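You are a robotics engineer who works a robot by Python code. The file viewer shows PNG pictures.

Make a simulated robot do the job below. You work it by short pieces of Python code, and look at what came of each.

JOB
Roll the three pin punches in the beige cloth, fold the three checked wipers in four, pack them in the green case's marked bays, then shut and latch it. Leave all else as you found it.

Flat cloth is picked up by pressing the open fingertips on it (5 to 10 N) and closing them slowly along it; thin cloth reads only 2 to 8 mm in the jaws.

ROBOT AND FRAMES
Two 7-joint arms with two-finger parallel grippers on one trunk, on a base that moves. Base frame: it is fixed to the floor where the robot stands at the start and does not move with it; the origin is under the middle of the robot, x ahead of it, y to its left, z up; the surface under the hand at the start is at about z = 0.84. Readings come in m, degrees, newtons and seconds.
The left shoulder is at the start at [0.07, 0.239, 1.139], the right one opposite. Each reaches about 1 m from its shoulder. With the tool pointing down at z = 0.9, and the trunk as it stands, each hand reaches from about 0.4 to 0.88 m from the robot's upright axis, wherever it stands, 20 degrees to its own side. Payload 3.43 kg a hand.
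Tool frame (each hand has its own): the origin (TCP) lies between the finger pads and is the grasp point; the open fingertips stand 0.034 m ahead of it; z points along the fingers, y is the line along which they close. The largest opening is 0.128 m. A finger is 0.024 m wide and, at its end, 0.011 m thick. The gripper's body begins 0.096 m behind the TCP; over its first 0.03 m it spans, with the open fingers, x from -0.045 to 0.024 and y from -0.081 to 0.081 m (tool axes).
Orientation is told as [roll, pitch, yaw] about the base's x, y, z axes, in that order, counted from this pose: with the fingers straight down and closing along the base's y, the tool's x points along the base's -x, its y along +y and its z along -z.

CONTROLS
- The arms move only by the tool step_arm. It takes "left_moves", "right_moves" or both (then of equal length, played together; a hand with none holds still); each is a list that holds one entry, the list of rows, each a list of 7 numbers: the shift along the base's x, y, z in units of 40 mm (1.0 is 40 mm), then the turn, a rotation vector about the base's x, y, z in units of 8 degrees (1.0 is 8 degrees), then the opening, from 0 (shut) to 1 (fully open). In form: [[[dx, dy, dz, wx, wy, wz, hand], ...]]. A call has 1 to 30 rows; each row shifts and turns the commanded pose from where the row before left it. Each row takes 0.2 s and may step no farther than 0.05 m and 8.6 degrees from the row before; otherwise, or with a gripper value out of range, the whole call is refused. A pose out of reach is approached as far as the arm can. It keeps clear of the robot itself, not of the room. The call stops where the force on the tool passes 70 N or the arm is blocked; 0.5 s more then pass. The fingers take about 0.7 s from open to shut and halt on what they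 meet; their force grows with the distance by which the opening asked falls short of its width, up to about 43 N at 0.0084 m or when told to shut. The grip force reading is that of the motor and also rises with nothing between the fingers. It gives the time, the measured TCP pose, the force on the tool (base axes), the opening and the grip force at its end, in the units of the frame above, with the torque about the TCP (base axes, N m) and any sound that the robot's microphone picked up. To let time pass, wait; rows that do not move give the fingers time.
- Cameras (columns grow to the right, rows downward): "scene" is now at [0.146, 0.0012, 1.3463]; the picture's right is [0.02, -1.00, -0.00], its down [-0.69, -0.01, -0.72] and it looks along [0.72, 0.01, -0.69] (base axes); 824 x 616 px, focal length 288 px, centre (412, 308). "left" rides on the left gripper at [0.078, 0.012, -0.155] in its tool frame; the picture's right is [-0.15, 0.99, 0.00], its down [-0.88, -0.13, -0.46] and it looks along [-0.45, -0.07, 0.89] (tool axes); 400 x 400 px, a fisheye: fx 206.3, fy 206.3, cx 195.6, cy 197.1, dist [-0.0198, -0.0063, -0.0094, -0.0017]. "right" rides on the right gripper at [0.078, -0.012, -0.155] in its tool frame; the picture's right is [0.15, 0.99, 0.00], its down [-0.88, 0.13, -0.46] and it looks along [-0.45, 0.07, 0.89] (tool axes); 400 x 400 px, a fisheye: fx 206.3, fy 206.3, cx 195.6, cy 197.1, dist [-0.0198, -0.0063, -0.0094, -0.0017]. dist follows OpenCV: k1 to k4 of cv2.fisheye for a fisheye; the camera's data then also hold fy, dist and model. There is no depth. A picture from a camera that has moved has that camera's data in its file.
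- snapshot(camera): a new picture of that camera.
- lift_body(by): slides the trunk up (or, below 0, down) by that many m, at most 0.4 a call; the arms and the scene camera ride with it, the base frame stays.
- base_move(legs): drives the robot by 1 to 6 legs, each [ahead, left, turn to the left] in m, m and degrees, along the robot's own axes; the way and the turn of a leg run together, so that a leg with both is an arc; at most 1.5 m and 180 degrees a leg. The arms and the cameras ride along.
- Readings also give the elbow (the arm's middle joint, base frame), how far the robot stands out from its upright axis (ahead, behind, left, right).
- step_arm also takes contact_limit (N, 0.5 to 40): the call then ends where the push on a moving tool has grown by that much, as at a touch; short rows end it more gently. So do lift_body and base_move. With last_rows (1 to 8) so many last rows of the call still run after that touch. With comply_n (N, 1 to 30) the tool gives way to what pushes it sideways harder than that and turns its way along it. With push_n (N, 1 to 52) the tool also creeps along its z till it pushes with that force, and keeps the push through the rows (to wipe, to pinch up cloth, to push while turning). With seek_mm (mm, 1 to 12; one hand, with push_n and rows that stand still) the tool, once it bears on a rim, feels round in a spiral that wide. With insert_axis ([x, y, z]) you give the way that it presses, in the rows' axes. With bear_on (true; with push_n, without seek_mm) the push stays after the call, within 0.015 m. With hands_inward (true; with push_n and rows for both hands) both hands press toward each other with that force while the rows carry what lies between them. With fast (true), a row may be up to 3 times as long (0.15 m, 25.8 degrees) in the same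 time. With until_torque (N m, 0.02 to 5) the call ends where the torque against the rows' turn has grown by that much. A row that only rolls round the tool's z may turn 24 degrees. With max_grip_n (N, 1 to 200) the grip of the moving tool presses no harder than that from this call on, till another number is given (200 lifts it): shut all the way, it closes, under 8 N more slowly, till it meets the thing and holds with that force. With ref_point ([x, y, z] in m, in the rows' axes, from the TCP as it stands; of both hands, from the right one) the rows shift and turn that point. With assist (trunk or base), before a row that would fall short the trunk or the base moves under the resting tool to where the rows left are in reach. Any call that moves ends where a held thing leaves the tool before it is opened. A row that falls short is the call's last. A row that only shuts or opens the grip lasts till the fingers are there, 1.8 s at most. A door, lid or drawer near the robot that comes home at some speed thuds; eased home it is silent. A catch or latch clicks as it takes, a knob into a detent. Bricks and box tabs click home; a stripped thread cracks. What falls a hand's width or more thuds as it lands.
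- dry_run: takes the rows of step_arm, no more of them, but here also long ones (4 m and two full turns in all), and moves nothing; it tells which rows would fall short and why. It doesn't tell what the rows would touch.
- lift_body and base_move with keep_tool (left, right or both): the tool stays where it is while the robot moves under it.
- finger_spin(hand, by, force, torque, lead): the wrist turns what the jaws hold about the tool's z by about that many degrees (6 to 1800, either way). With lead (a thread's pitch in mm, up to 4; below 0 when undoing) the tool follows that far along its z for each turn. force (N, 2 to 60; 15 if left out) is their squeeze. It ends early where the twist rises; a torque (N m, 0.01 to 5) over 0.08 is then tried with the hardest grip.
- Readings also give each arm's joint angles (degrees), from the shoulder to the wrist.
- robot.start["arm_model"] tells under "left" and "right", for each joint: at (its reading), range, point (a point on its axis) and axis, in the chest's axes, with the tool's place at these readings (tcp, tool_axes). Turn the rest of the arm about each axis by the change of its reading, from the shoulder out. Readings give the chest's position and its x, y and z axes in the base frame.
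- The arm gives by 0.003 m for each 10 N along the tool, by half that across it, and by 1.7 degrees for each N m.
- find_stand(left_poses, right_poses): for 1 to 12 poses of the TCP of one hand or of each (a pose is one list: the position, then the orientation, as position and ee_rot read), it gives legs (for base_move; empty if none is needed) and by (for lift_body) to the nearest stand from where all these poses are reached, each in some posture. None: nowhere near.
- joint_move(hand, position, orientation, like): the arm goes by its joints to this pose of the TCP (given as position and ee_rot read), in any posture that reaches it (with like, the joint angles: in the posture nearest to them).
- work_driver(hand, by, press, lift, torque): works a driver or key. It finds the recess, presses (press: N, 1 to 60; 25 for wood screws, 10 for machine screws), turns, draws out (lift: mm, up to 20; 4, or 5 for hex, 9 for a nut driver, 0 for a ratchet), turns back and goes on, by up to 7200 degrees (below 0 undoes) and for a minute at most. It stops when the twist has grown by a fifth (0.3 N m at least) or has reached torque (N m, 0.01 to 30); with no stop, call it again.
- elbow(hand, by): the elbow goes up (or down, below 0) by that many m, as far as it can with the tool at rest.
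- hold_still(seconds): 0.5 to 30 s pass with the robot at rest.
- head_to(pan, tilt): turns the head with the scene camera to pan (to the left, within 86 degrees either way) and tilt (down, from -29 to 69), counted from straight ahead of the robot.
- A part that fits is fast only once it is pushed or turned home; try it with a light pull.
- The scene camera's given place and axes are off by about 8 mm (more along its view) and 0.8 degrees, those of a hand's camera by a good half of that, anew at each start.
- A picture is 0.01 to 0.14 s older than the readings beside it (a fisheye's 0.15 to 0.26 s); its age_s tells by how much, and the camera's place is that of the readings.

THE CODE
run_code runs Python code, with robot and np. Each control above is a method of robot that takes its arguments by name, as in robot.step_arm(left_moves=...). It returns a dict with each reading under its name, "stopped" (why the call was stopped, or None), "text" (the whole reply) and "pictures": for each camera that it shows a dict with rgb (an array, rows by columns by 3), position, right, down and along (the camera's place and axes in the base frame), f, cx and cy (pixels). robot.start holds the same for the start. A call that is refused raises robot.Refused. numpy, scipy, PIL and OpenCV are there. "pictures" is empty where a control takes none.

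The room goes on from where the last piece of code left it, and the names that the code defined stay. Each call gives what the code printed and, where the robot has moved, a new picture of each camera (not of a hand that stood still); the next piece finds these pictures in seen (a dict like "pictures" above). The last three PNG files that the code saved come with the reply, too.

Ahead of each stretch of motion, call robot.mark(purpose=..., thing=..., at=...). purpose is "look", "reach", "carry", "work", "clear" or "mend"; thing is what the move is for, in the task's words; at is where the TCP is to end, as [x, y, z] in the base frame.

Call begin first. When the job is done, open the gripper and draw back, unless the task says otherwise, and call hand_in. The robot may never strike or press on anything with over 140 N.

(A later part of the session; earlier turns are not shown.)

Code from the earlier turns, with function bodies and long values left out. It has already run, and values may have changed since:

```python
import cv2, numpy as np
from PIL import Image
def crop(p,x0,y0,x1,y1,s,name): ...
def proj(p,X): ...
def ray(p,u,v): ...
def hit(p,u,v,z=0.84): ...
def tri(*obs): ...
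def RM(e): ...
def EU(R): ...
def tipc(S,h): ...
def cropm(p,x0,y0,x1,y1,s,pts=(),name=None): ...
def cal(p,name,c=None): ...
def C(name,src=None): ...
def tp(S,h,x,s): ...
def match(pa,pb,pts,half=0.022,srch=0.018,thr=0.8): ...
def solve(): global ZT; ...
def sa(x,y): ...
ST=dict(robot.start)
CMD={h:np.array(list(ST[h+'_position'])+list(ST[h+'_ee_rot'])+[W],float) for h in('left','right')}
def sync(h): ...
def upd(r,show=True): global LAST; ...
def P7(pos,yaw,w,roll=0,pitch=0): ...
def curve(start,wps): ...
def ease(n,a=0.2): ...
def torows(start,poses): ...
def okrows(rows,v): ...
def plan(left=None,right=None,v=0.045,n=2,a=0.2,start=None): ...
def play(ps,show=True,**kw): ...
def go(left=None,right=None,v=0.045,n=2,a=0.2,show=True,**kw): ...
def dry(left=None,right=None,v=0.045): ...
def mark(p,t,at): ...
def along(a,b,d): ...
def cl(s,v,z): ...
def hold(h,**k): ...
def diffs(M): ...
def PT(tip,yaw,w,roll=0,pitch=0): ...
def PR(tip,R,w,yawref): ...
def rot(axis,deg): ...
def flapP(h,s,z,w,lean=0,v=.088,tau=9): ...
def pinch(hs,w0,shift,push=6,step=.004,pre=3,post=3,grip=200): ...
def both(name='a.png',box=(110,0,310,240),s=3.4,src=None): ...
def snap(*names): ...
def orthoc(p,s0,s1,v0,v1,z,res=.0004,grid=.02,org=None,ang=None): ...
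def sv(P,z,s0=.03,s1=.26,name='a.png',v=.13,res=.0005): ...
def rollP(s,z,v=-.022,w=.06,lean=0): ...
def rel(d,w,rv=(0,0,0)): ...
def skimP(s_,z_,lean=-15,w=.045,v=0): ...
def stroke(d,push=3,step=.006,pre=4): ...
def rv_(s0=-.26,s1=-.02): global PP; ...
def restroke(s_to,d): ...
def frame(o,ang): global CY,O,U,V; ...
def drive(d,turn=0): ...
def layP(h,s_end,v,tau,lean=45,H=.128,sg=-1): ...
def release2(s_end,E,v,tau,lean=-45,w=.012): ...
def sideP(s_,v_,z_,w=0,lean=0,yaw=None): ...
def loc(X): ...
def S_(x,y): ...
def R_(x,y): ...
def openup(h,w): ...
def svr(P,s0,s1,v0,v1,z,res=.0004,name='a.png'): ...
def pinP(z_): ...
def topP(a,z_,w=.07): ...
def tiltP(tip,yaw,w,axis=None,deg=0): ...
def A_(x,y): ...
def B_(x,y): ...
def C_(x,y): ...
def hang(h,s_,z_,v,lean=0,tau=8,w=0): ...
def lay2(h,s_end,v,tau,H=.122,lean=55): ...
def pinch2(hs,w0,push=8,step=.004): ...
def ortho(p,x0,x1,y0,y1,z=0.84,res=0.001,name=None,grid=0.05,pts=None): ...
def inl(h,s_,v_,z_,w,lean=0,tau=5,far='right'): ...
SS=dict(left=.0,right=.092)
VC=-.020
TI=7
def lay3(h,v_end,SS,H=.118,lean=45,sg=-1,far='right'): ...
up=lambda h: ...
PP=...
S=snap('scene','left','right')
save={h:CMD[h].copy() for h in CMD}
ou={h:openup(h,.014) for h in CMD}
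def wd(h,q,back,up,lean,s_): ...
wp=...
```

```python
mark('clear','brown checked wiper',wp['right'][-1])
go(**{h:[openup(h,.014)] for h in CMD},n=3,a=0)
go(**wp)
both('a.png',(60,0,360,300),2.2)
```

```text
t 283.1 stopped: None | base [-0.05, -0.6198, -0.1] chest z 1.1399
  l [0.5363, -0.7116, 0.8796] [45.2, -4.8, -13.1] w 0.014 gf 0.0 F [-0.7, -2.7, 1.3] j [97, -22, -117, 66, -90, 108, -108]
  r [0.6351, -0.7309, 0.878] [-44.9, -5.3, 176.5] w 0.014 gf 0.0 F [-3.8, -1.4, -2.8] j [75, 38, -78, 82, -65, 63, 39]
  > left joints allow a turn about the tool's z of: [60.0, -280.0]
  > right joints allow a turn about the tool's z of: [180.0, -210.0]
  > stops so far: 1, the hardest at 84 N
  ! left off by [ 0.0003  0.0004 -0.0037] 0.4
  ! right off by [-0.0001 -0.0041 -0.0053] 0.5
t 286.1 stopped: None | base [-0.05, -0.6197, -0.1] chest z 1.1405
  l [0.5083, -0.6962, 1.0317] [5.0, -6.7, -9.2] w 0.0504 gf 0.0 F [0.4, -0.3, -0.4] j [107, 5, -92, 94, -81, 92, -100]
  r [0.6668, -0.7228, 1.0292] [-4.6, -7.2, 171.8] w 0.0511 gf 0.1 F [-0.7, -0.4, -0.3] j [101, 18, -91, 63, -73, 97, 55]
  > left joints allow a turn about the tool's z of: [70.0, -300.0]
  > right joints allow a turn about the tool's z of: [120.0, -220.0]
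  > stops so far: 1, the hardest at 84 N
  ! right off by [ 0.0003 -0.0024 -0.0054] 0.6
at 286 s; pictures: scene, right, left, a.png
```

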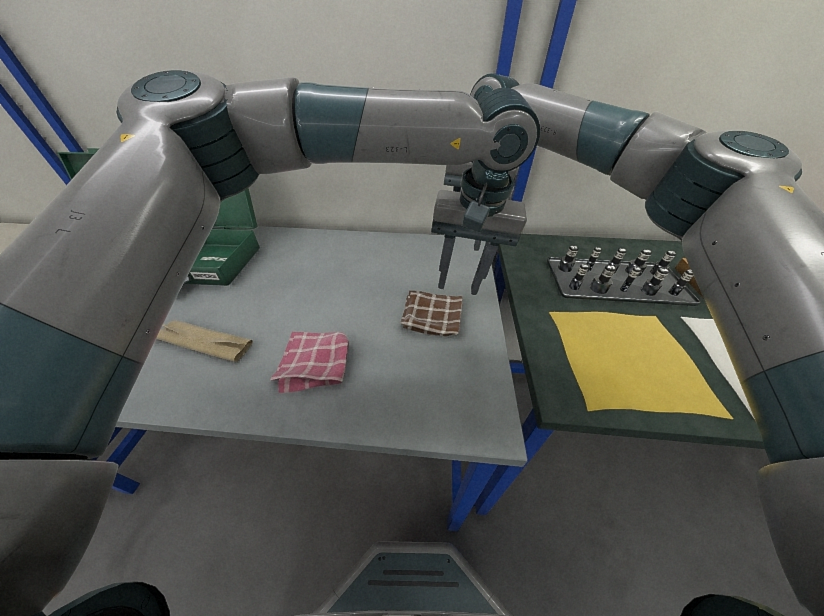

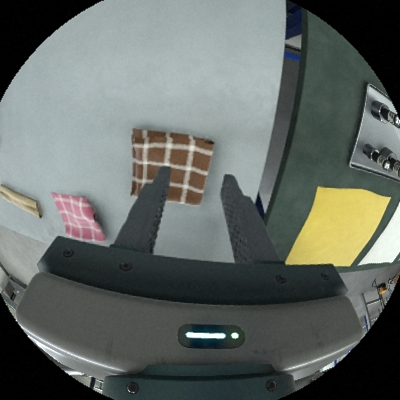

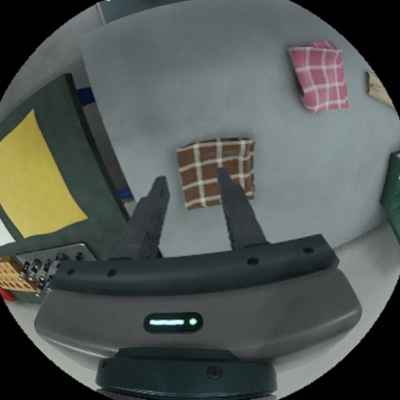

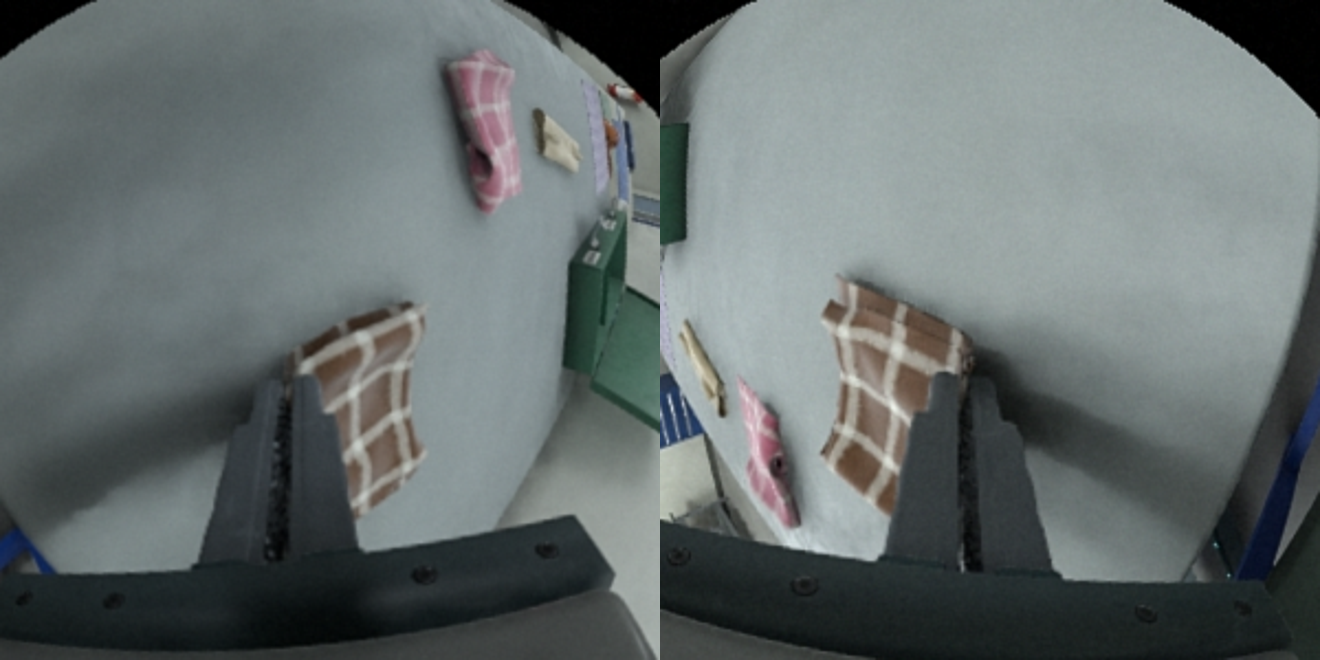

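```python
S=snap('scene','left','right')
ortho(C('right',S),0.45,0.75,-0.80,-0.50,z=0.85,res=0.0005,name='b.png')
mark('reach','purple checked wiper',[0.52,0.39,1.03])
drive([-0.09,1.01,0])
S=snap('scene','left','right')
Image.fromarray(np.hstack([ortho(C(n,S),0.30,0.76,0.17,0.62,z=0.841,res=0.001) for n in('scene','left','right')])).save('a.png')
```

```text
t 291.3 stopped: None | base [-0.1513, 0.3989, 0.8] chest z 1.1406
  l [0.4086, 0.3306, 1.0313] [5.0, -6.7, -8.3] w 0.0504 gf 0.1 F [0.3, -0.5, 0.6] j [107, 5, -92, 94, -81, 92, -100]
  r [0.5677, 0.3065, 1.0298] [-4.6, -7.2, 172.7] w 0.0511 gf 0.0 F [-0.9, -0.8, -0.9] j [101, 18, -91, 63, -73, 97, 55]
  > stops so far: 1, the hardest at 84 N
at 291 s; pictures: scene, right, left, b.png, a.png
```

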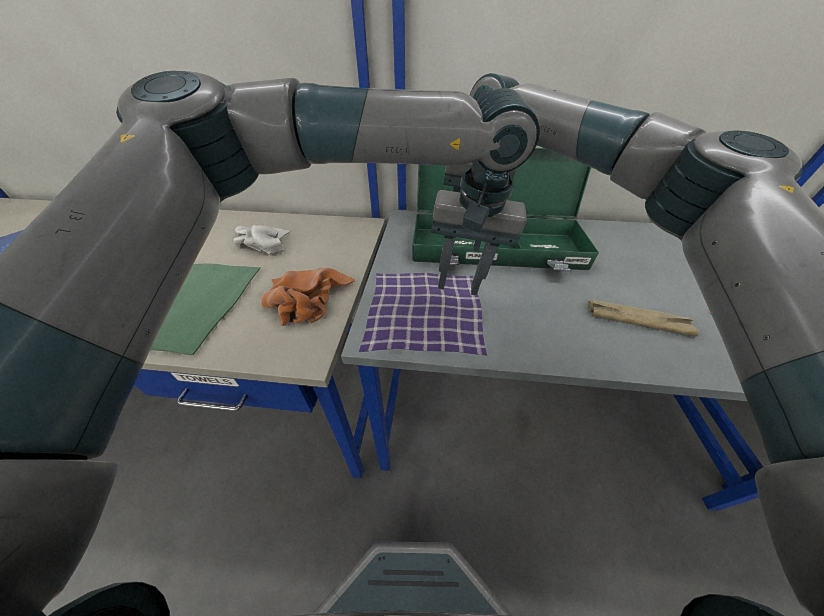

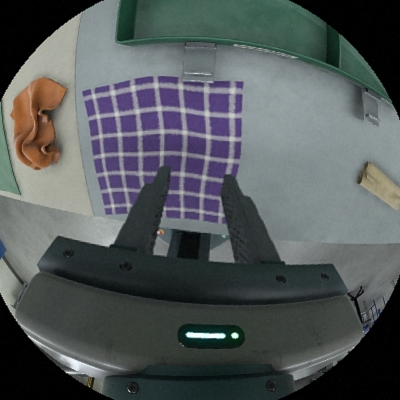

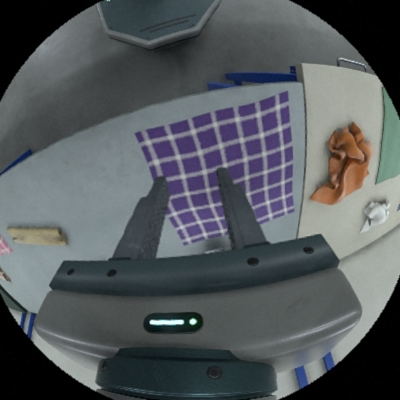

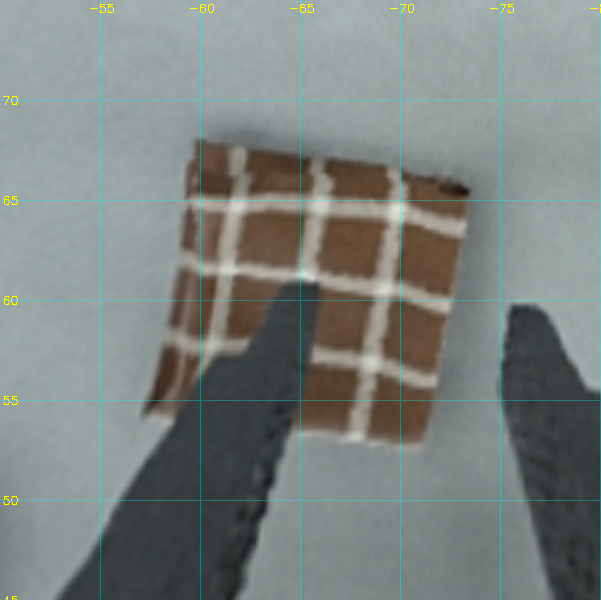

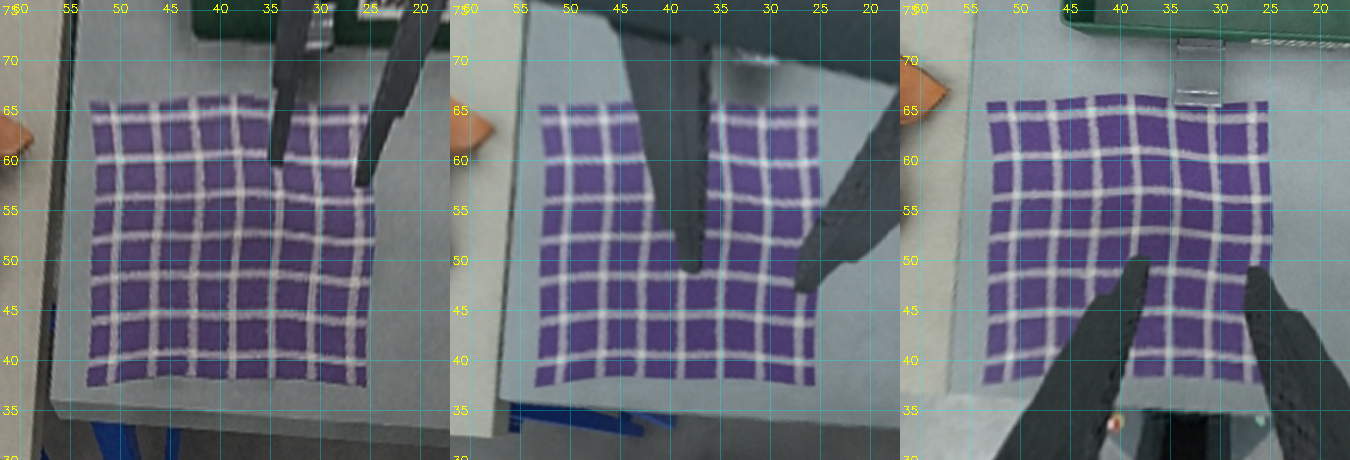

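```python
frame((0.518,0.392),0);VV=.116;TA=2;w0=.052
L=[P7([0.44,0.46,1.03],20,w0,2,-3),P7([0.505,0.52,0.985],75,w0),flapP('left',0,.885,w0,0,VV,TA),flapP('left',0,.86,w0,0,VV,TA)]
R=[P7([0.562,0.275,1.025],-165,w0,-2,-3),P7([0.53,0.262,0.985],-107,w0),flapP('right',0,.885,w0,0,VV,TA),flapP('right',0,.86,w0,0,VV,TA)]
d=dry(L,R)
if 'every row' in d['text']:
    mark('reach','purple checked wiper',flapP('left',0,.8438,w0,0,VV,TA))
    go(L+[flapP('left',0,.8438,w0,0,VV,TA)],R+[flapP('right',0,.8438,w0,0,VV,TA)],a=.3)
    S=snap('left','right');both('a.png',(60,0,360,300),2.2,S)
    sv_={h:CMD[h].copy() for h in CMD}
    up={h:[flapP(h,0.005,.90,0,0,VV,TA),flapP(h,0.045,.975,0,-6,VV,TA)]+lay2(h,-.075,VV,TA,lean=50) for h in CMD}
    dry(**up)
```

```text
every row is in reach
t 295.6 stopped: None | base [-0.1514, 0.3986, 0.8] chest z 1.1404
  l [0.5177, 0.5085, 0.878] [-0.1, 1.8, 89.8] w 0.0504 gf 0.1 F [0.3, -0.7, 0.0] j [96, 24, -103, 86, -83, 78, -30]
  r [0.5172, 0.2738, 0.8773] [0.0, 2.0, -90.2] w 0.0511 gf 0.0 F [-0.3, 0.0, 0.6] j [89, 29, -92, 88, -90, 86, -29]
  > left joints allow a turn about the tool's z of: [140.0, -220.0]
  > right joints allow a turn about the tool's z of: [200.0, -140.0]
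  > stops so far: 1, the hardest at 84 N
every row is in reach
at 296 s; pictures: scene, right, left, a.png
```

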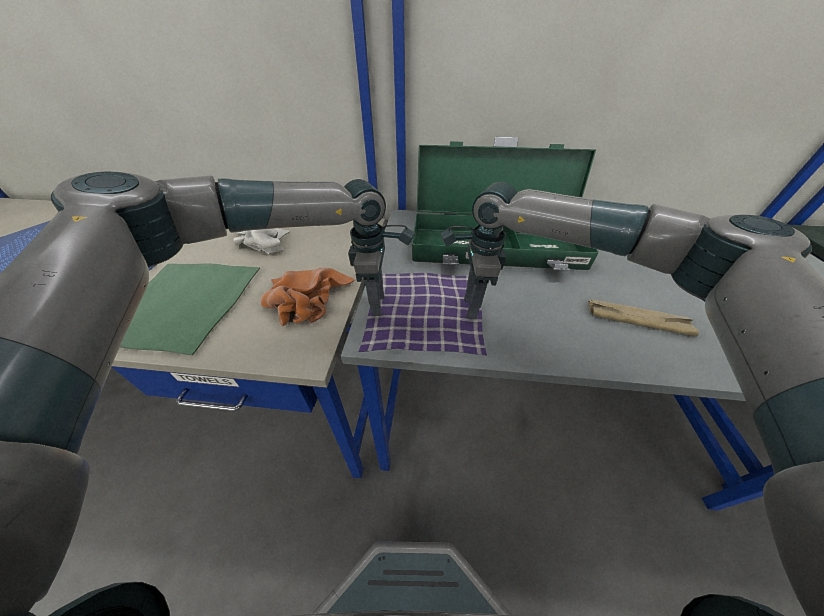

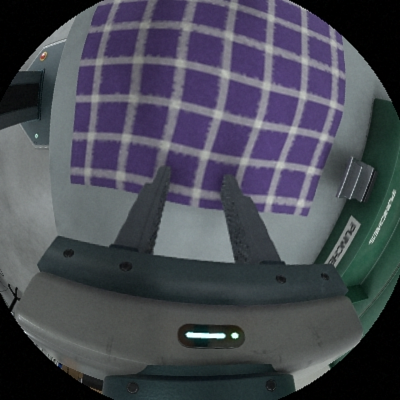

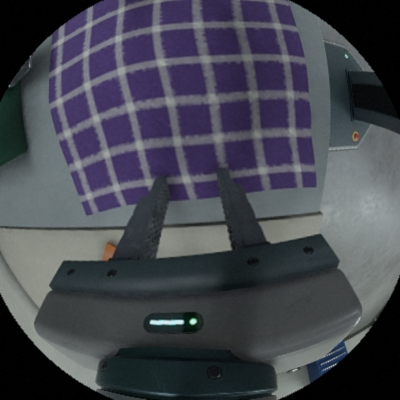

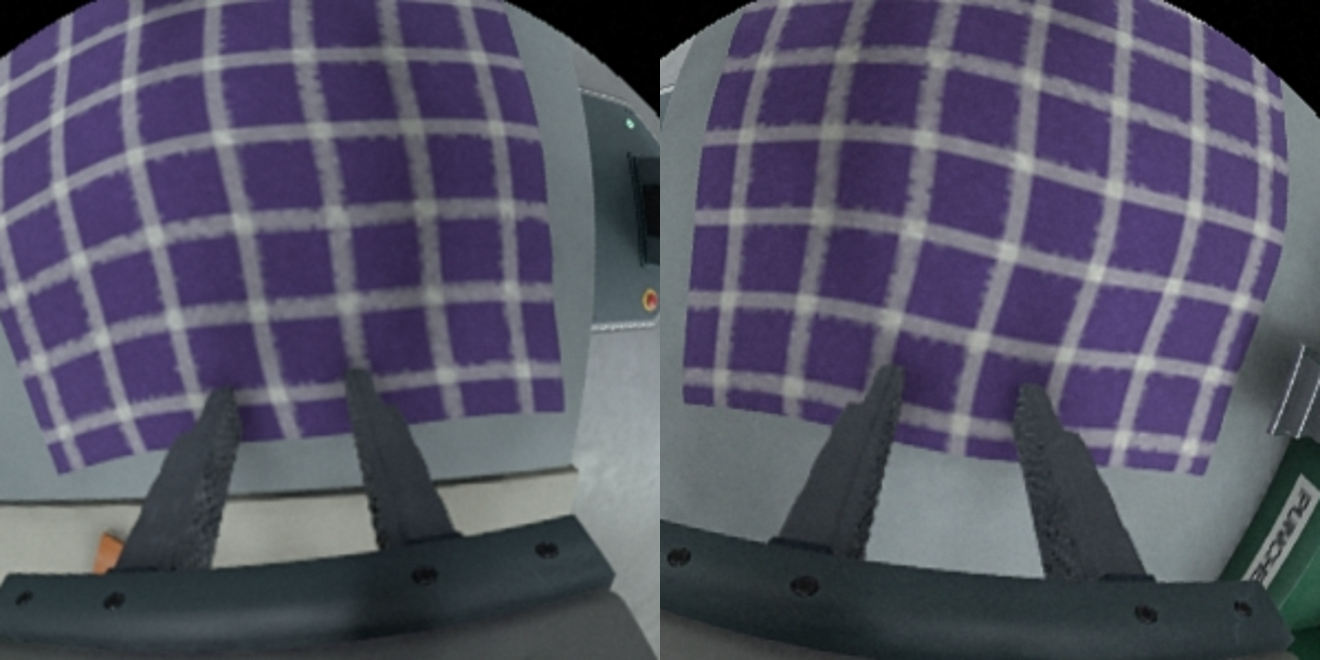

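```python
mark('work','purple checked wiper: first fold',up['left'][2])
pinch2(['left','right'],w0)
print(ST['left_grip_width'],ST['right_grip_width'])
if min(ST['left_grip_width'],ST['right_grip_width'])>.0012:
    go(**{h:up[h][:3] for h in up},v=.03,a=.3)
S=snap('left','right','scene');both('a.png',(60,0,360,300),2.2,S);cropm(S['scene'],300,170,560,380,3.5,name='b.png');
```

```text
t 309.1 stopped: None | base [-0.1514, 0.3986, 0.8] chest z 1.1404
  l [0.5178, 0.5085, 0.876] [-0.2, 2.2, 89.9] w 0.0025 gf 13.6 F [0.2, -0.8, 7.6] j [95, 24, -103, 86, -84, 78, -30]
  r [0.5172, 0.2749, 0.8759] [0.2, 2.1, -90.1] w 0.0025 gf 11.4 F [-0.3, -0.2, 8.5] j [89, 29, -92, 88, -90, 85, -29]
  > left joints allow a turn about the tool's z of: [140.0, -200.0]
  > right joints allow a turn about the tool's z of: [200.0, -140.0]
  > stops so far: 1, the hardest at 84 N
0.0025 0.0025
t 311.8 stopped: None | base [-0.1514, 0.3986, 0.8] chest z 1.1401
  l [0.6101, 0.5089, 1.0079] [-13.7, 1.6, 89.6] w 0.0025 gf 14.4 F [-1.1, -2.1, 0.0] j [104, 20, -100, 74, -86, 79, -37]
  r [0.6101, 0.2743, 1.0083] [13.6, 1.9, -89.3] w 0.0025 gf 11.8 F [0.0, 1.0, 0.0] j [98, 25, -88, 77, -94, 87, -37]
  > left joints allow a turn about the tool's z of: [130.0, -210.0]
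  > right joints allow a turn about the tool's z of: [210.0, -130.0]
  > stops so far: 1, the hardest at 84 N
  ! left off by [ 0.0003 -0.0003 -0.0041] 0.5
  ! right off by [ 0.0003 -0.0005 -0.0037] 0.5
at 312 s; pictures: scene, right, left, a.png, b.png
```

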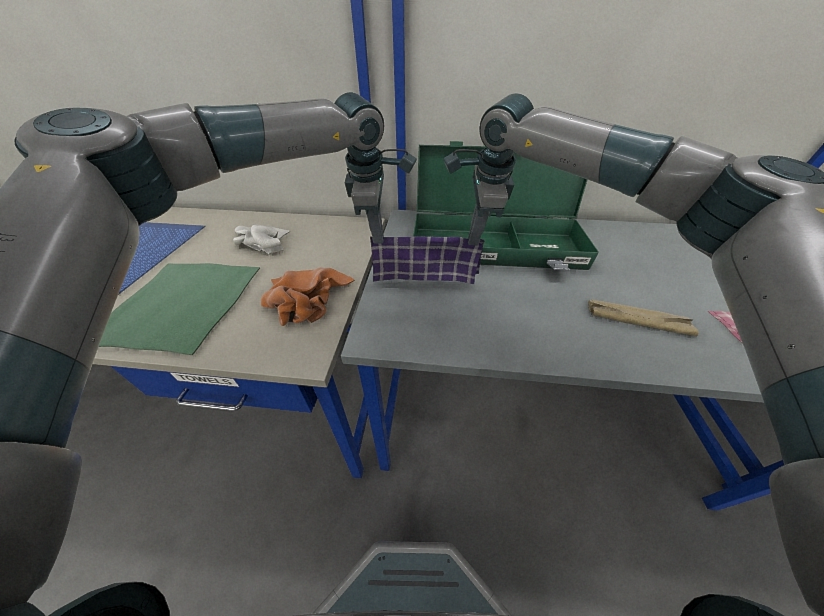

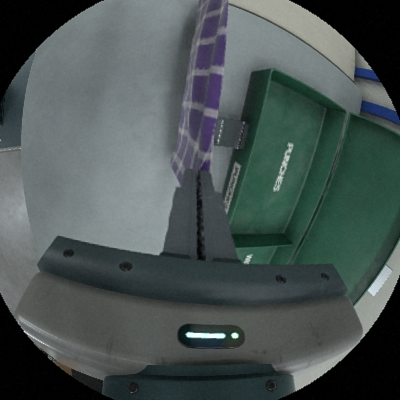

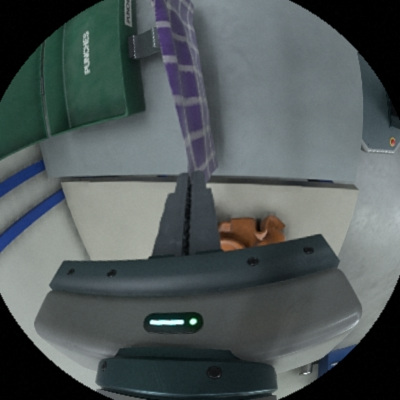

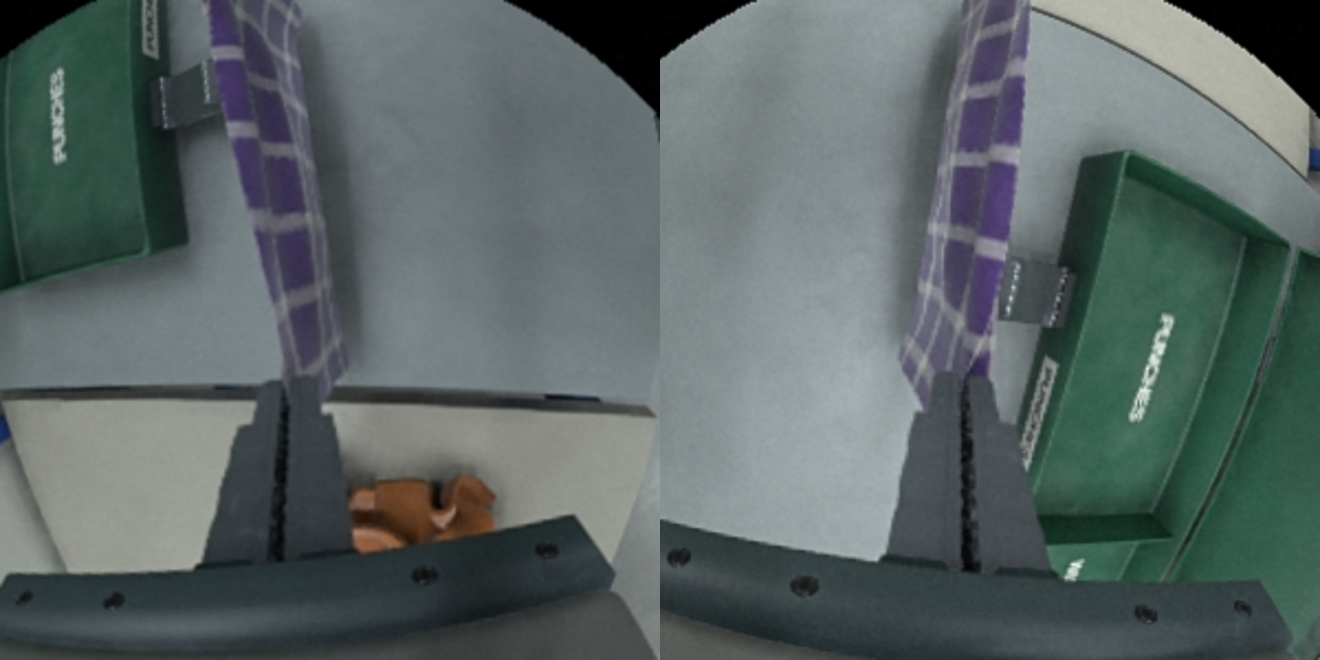

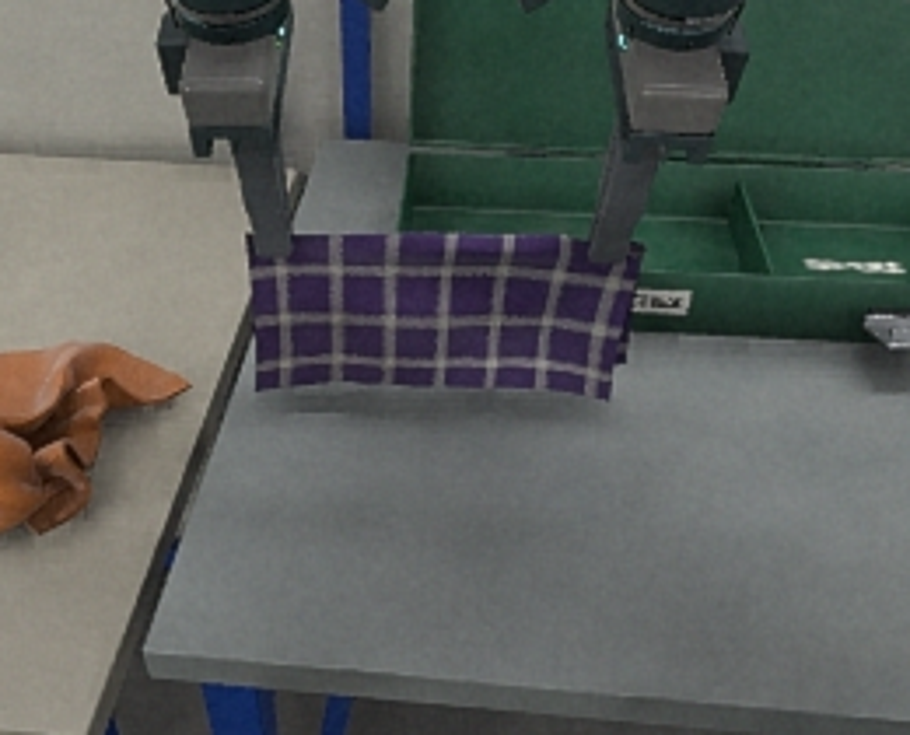

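```python
mark('work','purple checked wiper: first fold',up['left'][-1])
go(**{h:up[h][3:] for h in up},v=.022,a=.2)
S=snap('left','right','scene');both('a.png',(60,0,360,300),2.2,S);cropm(S['scene'],300,200,560,410,3.5,name='b.png');
sv_={h:CMD[h].copy() for h in CMD}
for h in CMD: CMD[h]=openup(h,.014)
wp={h:[flapP(h,-.075-.018,.841+.033,.014,-48,VV,TA),flapP(h,-.075-.015,.841+.08,.03,-30,VV,TA),flapP(h,-.04,.841+.13,.06,-5,VV,TA)] for h in CMD}
d=dry(**wp)
for h in CMD: CMD[h]=sv_[h]
```

```text
t 315.1 stopped: None | base [-0.1513, 0.3986, 0.8] chest z 1.141
  l [0.4189, 0.5095, 0.8718] [-50.3, 1.1, 88.6] w 0.0025 gf 14.1 F [4.8, -2.7, 5.3] j [91, 29, -115, 136, -155, 90, 25]
  r [0.418, 0.275, 0.8718] [50.3, 1.3, -88.5] w 0.0025 gf 10.8 F [4.8, 1.3, 3.2] j [82, 36, -104, 138, -158, 94, 15]
  > left joints allow a turn about the tool's z of: [230.0, -180.0]
  > right joints allow a turn about the tool's z of: [180.0, -220.0]
  > stops so far: 1, the hardest at 84 N
  ! left off by [ 0.0019  0.0003 -0.0025] 0.4
every row is in reach
at 315 s; pictures: scene, right, left, a.png, b.png
```

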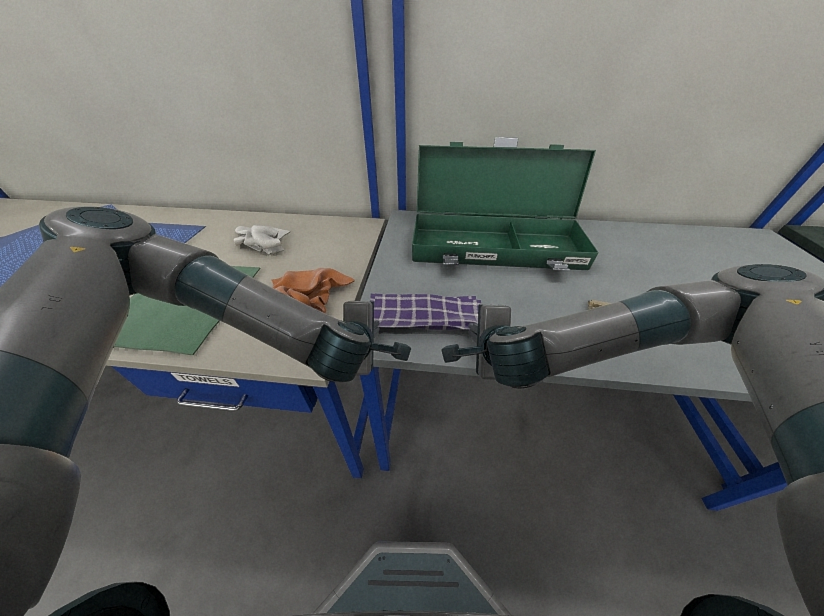

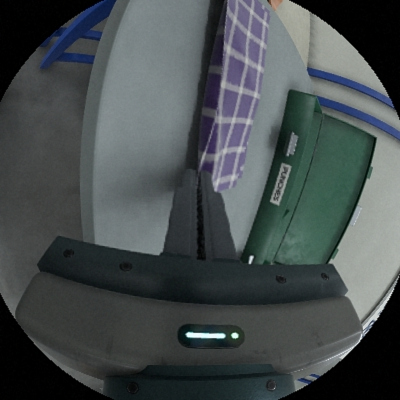

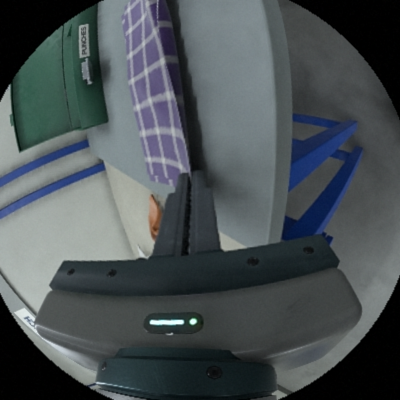

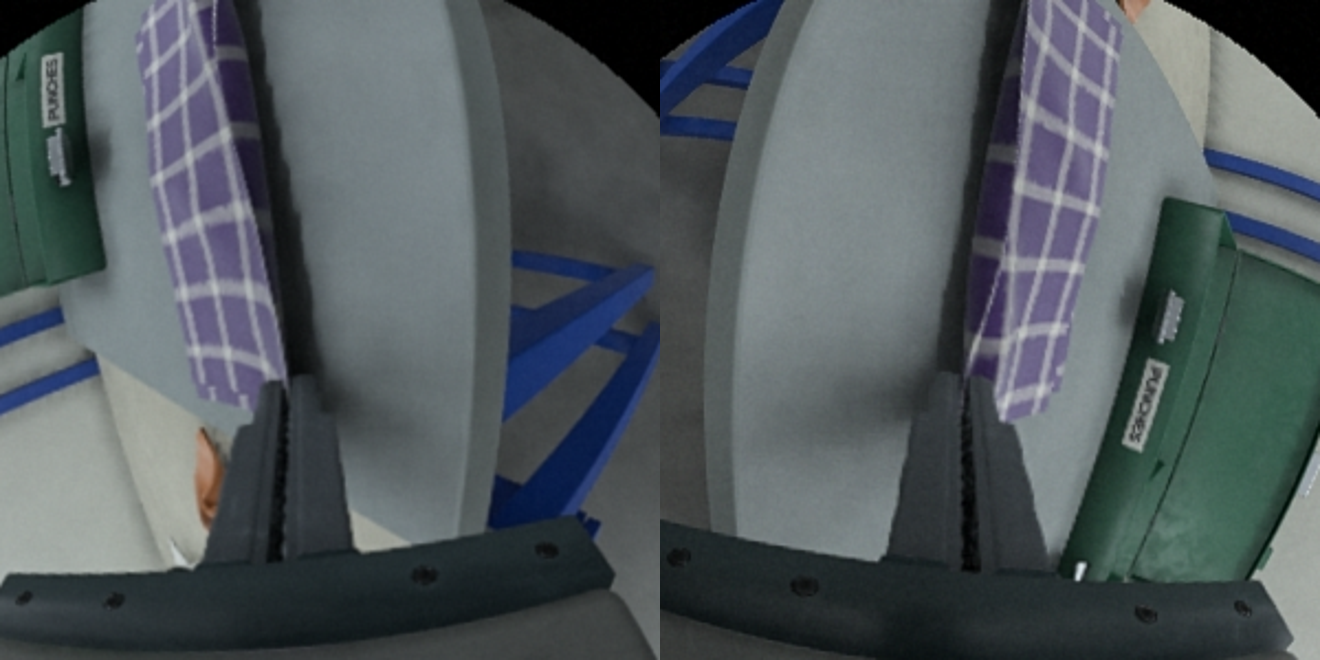

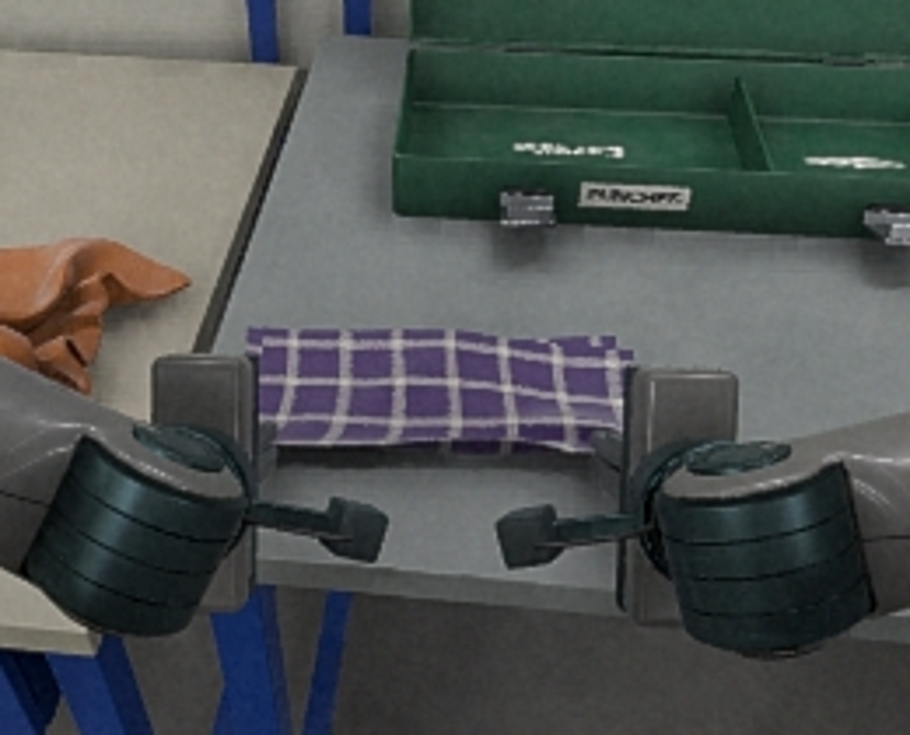

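```python
mark('clear','purple checked wiper',wp['left'][-1])
go(**{h:[openup(h,.014)] for h in CMD},n=3,a=0)
go(**wp)
S=snap('scene','left','right')
Image.fromarray(np.hstack([ortho(C(n,S),0.38,0.64,0.22,0.57,z=0.846,res=0.0007) for n in('scene','left','right')])).save('a.png')
both('b.png',(40,0,360,320),2.0,S)
```

```text
t 316.1 stopped: None | base [-0.1514, 0.3985, 0.8] chest z 1.1406
  l [0.4221, 0.5094, 0.8761] [-50.1, 1.1, 88.7] w 0.0137 gf 0.0 F [2.2, -2.2, 3.1] j [92, 29, -115, 136, -154, 90, 24]
  r [0.4213, 0.2749, 0.8761] [50.1, 1.3, -88.5] w 0.0137 gf 0.1 F [3.7, 0.5, 1.4] j [82, 36, -104, 138, -157, 94, 15]
  > left joints allow a turn about the tool's z of: [230.0, -180.0]
  > right joints allow a turn about the tool's z of: [180.0, -220.0]
  > stops so far: 1, the hardest at 84 N
  ! left off by [ 0.0006  0.0002 -0.0036] 0.3
  ! right off by [-0.0002  0.0001 -0.0036] 0.1
t 318.9 stopped: None | base [-0.1514, 0.3986, 0.8] chest z 1.1397
  l [0.475, 0.5095, 1.0008] [-5.0, 1.9, 89.9] w 0.0594 gf 0.1 F [0.0, -0.2, 0.5] j [106, 28, -99, 98, -80, 83, -22]
  r [0.4759, 0.2746, 1.0004] [4.8, 2.1, -89.6] w 0.0605 gf 0.0 F [-0.1, 0.1, -0.1] j [98, 32, -87, 100, -86, 93, -21]
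  > left joints allow a turn about the tool's z of: [150.0, -210.0]
  > right joints allow a turn about the tool's z of: [190.0, -150.0]
  > stops so far: 1, the hardest at 84 N
  ! left off by [-0.      0.0003 -0.004 ] 0.1
  ! right off by [ 0.0009 -0.0002 -0.0044] 0.3
at 319 s; pictures: scene, right, left, a.png, b.png
```

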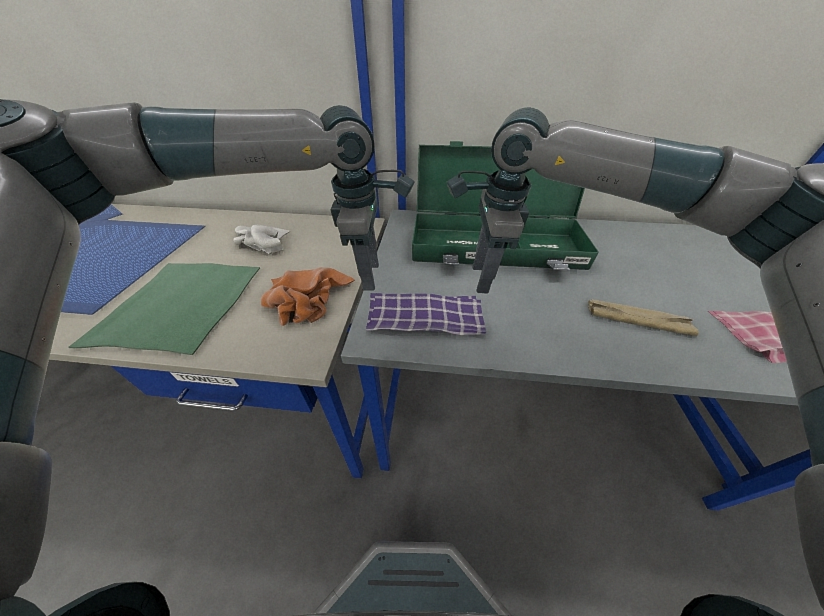

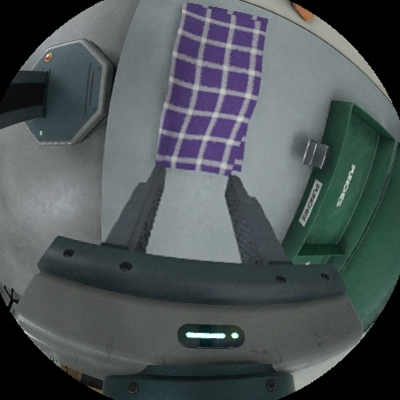

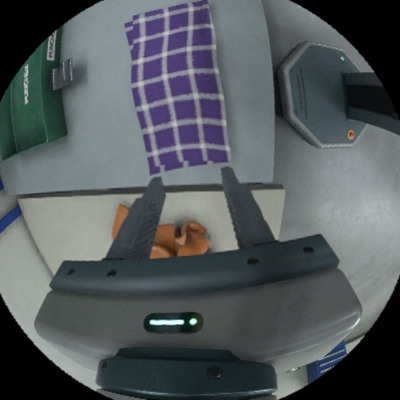

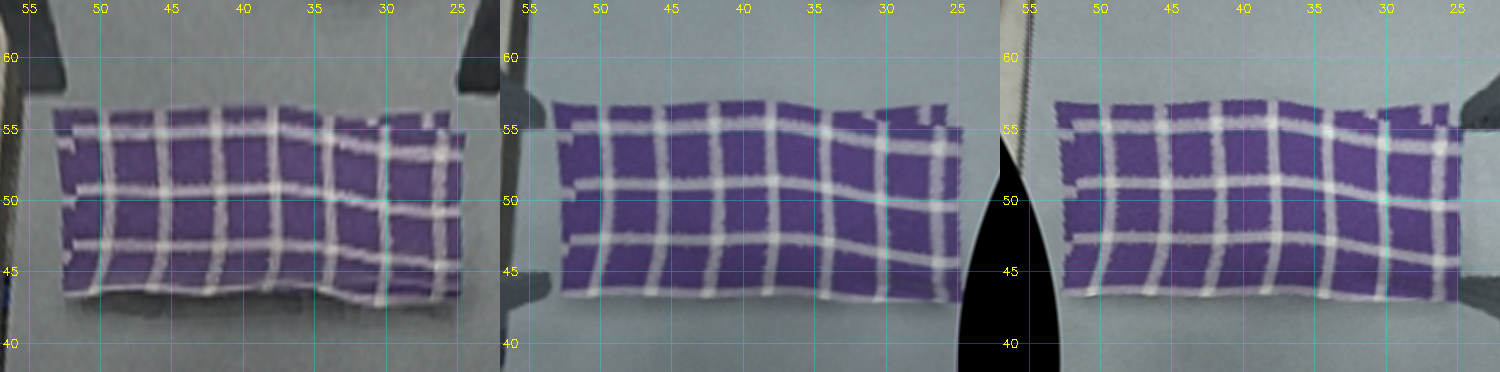

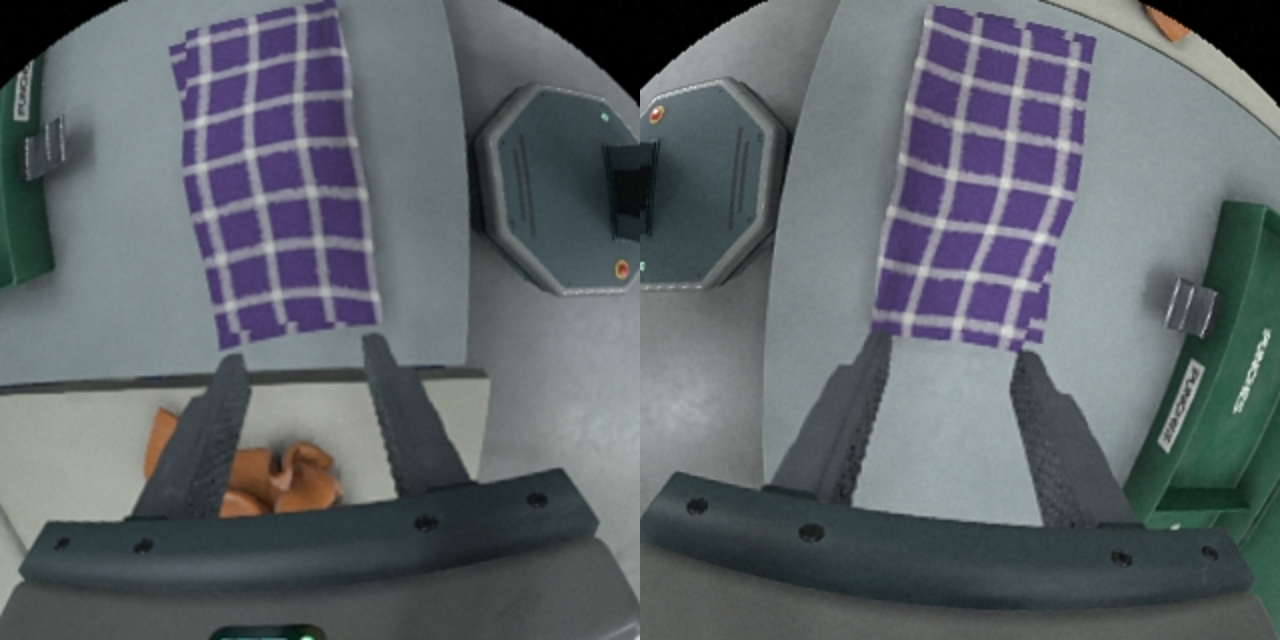

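```python
frame((0.451,0.388),0);SS={'left':0,'right':.092};TI=7;w0=.06
L=[P7([0.445,0.515,1.005],45,w0,-2,-2),inl('left',-.018,.085,.965,w0,0,TI),inl('left',-.006,.015,.915,w0,0,TI),inl('left',0,0,.875,w0,0,TI),inl('left',0,0,.8465,w0,0,TI)]
L[1][5]=6
R=[P7([0.53,0.268,1.005],-135,w0,2,-2),inl('right',.11,-.085,.965,w0,0,TI),inl('right',.098,-.015,.915,w0,0,TI),inl('right',.092,0,.875,w0,0,TI),inl('right',.092,0,.8465,w0,0,TI)]
R[1][5]=-174
print(np.round(L,3));print(np.round(R,3))
d=dry(L,R)
if 'every row' in d['text']:
    mark('reach','purple checked wiper',L[-1])
    go(L,R,a=.3)
    S=snap('left','right');both('a.png',(60,0,360,300),2.2,S)
    up={h:[inl(h,SS[h],0.003,.90,0,0,TI),inl(h,SS[h],0.035,.972,0,0,TI)]+lay3(h,-.085,SS) for h in CMD}
    dry(**up)
```

```text
[[ 0.445  0.515  1.005 -2.    -2.    45.     0.06 ]
 [ 0.429  0.473  0.999  0.    -7.     6.     0.06 ]
 [ 0.441  0.403  0.949  0.    -7.     0.     0.06 ]
 [ 0.447  0.388  0.909  0.    -7.     0.     0.06 ]
 [ 0.447  0.388  0.88   0.    -7.     0.     0.06 ]]
[[ 5.300e-01  2.680e-01  1.005e+00  2.000e+00 -2.000e+00 -1.350e+02
   6.000e-02]
 [ 5.650e-01  3.030e-01  9.990e-01  0.000e+00 -7.000e+00 -1.740e+02
   6.000e-02]
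 [ 5.530e-01  3.730e-01  9.490e-01  0.000e+00 -7.000e+00 -1.800e+02
   6.000e-02]
 [ 5.470e-01  3.880e-01  9.090e-01  0.000e+00 -7.000e+00 -1.800e+02
   6.000e-02]
 [ 5.470e-01  3.880e-01  8.800e-01  0.000e+00 -7.000e+00 -1.800e+02
   6.000e-02]]
every row is in reach
t 323.5 stopped: None | base [-0.1514, 0.3986, 0.8] chest z 1.1408
  l [0.4461, 0.3879, 0.8773] [0.0, -7.2, 0.0] w 0.0594 gf 0.1 F [0.7, -0.7, 2.9] j [95, 13, -100, 98, -94, 79, -96]
  r [0.5479, 0.3882, 0.8778] [-0.1, -6.8, 179.9] w 0.0605 gf 0.0 F [0.3, -1.2, 5.3] j [90, 9, -94, 64, -83, 90, 55]
  > left joints allow a turn about the tool's z of: [70.0, -270.0]
  > right joints allow a turn about the tool's z of: [120.0, -220.0]
  > stops so far: 1, the hardest at 84 N
  ! left off by [-0.0008 -0.0001 -0.0029] 0.2
left hand would fall short: row 12 (row 12: joint 2, 6 at its end (1 is at the shoulder); short by 0.016 m and 3.0 degrees; no clear posture reaches the last pose from here; it does with the base 0.0 m ahead and -0.1 to the left; it does with the tool turned by [0.0, -21.0, -21.0] degrees about the base axes; with assist the robot looks for a place from which the rows are in reach)
at 323 s; pictures: scene, right, left, a.png
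```

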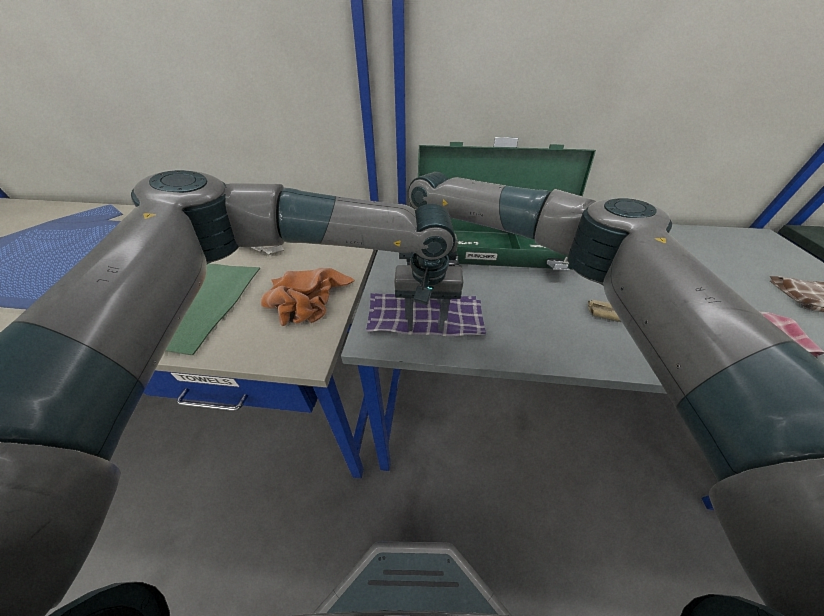

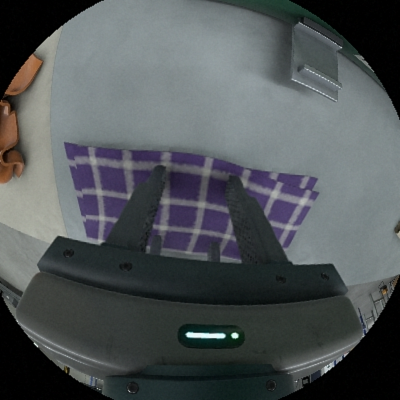

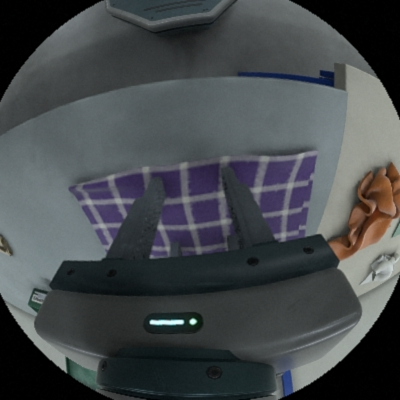

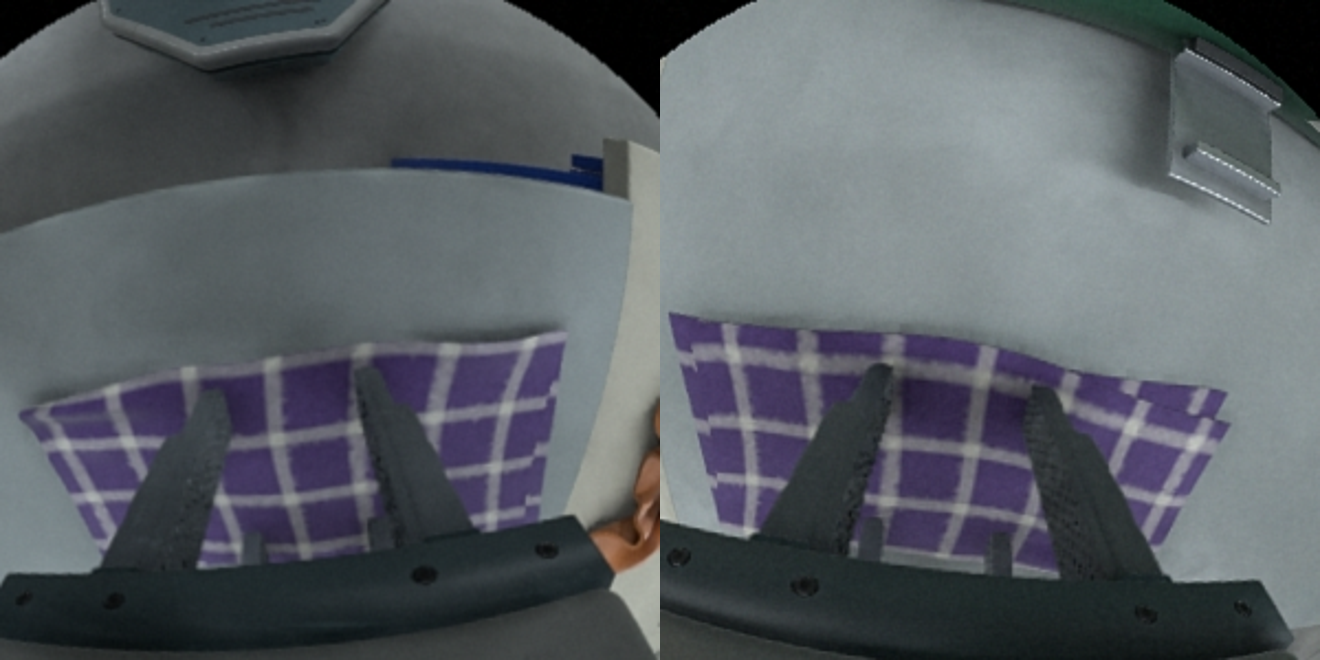

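```python
for ve,ln in((-.06,45),(-.055,43),(-.045,45)):
    up={h:[inl(h,SS[h],0.005,.90,0,0,TI),inl(h,SS[h],0.05,.972,0,0,TI)]+lay3(h,ve,SS,lean=ln) for h in CMD}
    print(ve,ln);d=dry(**{h:up[h]+[inl(h,SS[h],ve-.02,.841+.038,.014,ln,TI)] for h in up})
```

```text
-0.06 45
left hand would fall short: row 13 (row 13: joint 2, 6 at its end (1 is at the shoulder); short by 0.026 m and 1.0 degrees; no clear posture reaches the last pose from here; it does with the base 0.0 m ahead and -0.1 to the left and the trunk moved by 0.15; it does with the tool turned by [0.0, -21.0, -21.0] degrees about the base axes; with assist the robot looks for a place from which the rows are in reach)
-0.055 43
left hand would fall short: row 13 (row 13: joint 2, 6 at its end (1 is at the shoulder); short by 0.008 m and 0.0 degrees; no clear posture reaches the last pose from here; it does with the base 0.1 m ahead and 0.0 to the left and the trunk moved by 0.15; it does with the tool turned by [0.0, -22.0, -21.0] degrees about the base axes; with assist the robot looks for a place from which the rows are in reach)
-0.045 45
left hand would fall short: row 14 (row 14: joint 2, 6 at its end (1 is at the shoulder); short by 0.008 m and 0.0 degrees; no clear posture reaches the last pose from here; it does with the base 0.1 m ahead and 0.0 to the left and the trunk moved by 0.15; it does with the tool turned by [0.0, -21.0, -21.0] degrees about the base axes; with assist the robot looks for a place from which the rows are in reach)
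at 323 s; pictures: scene
```

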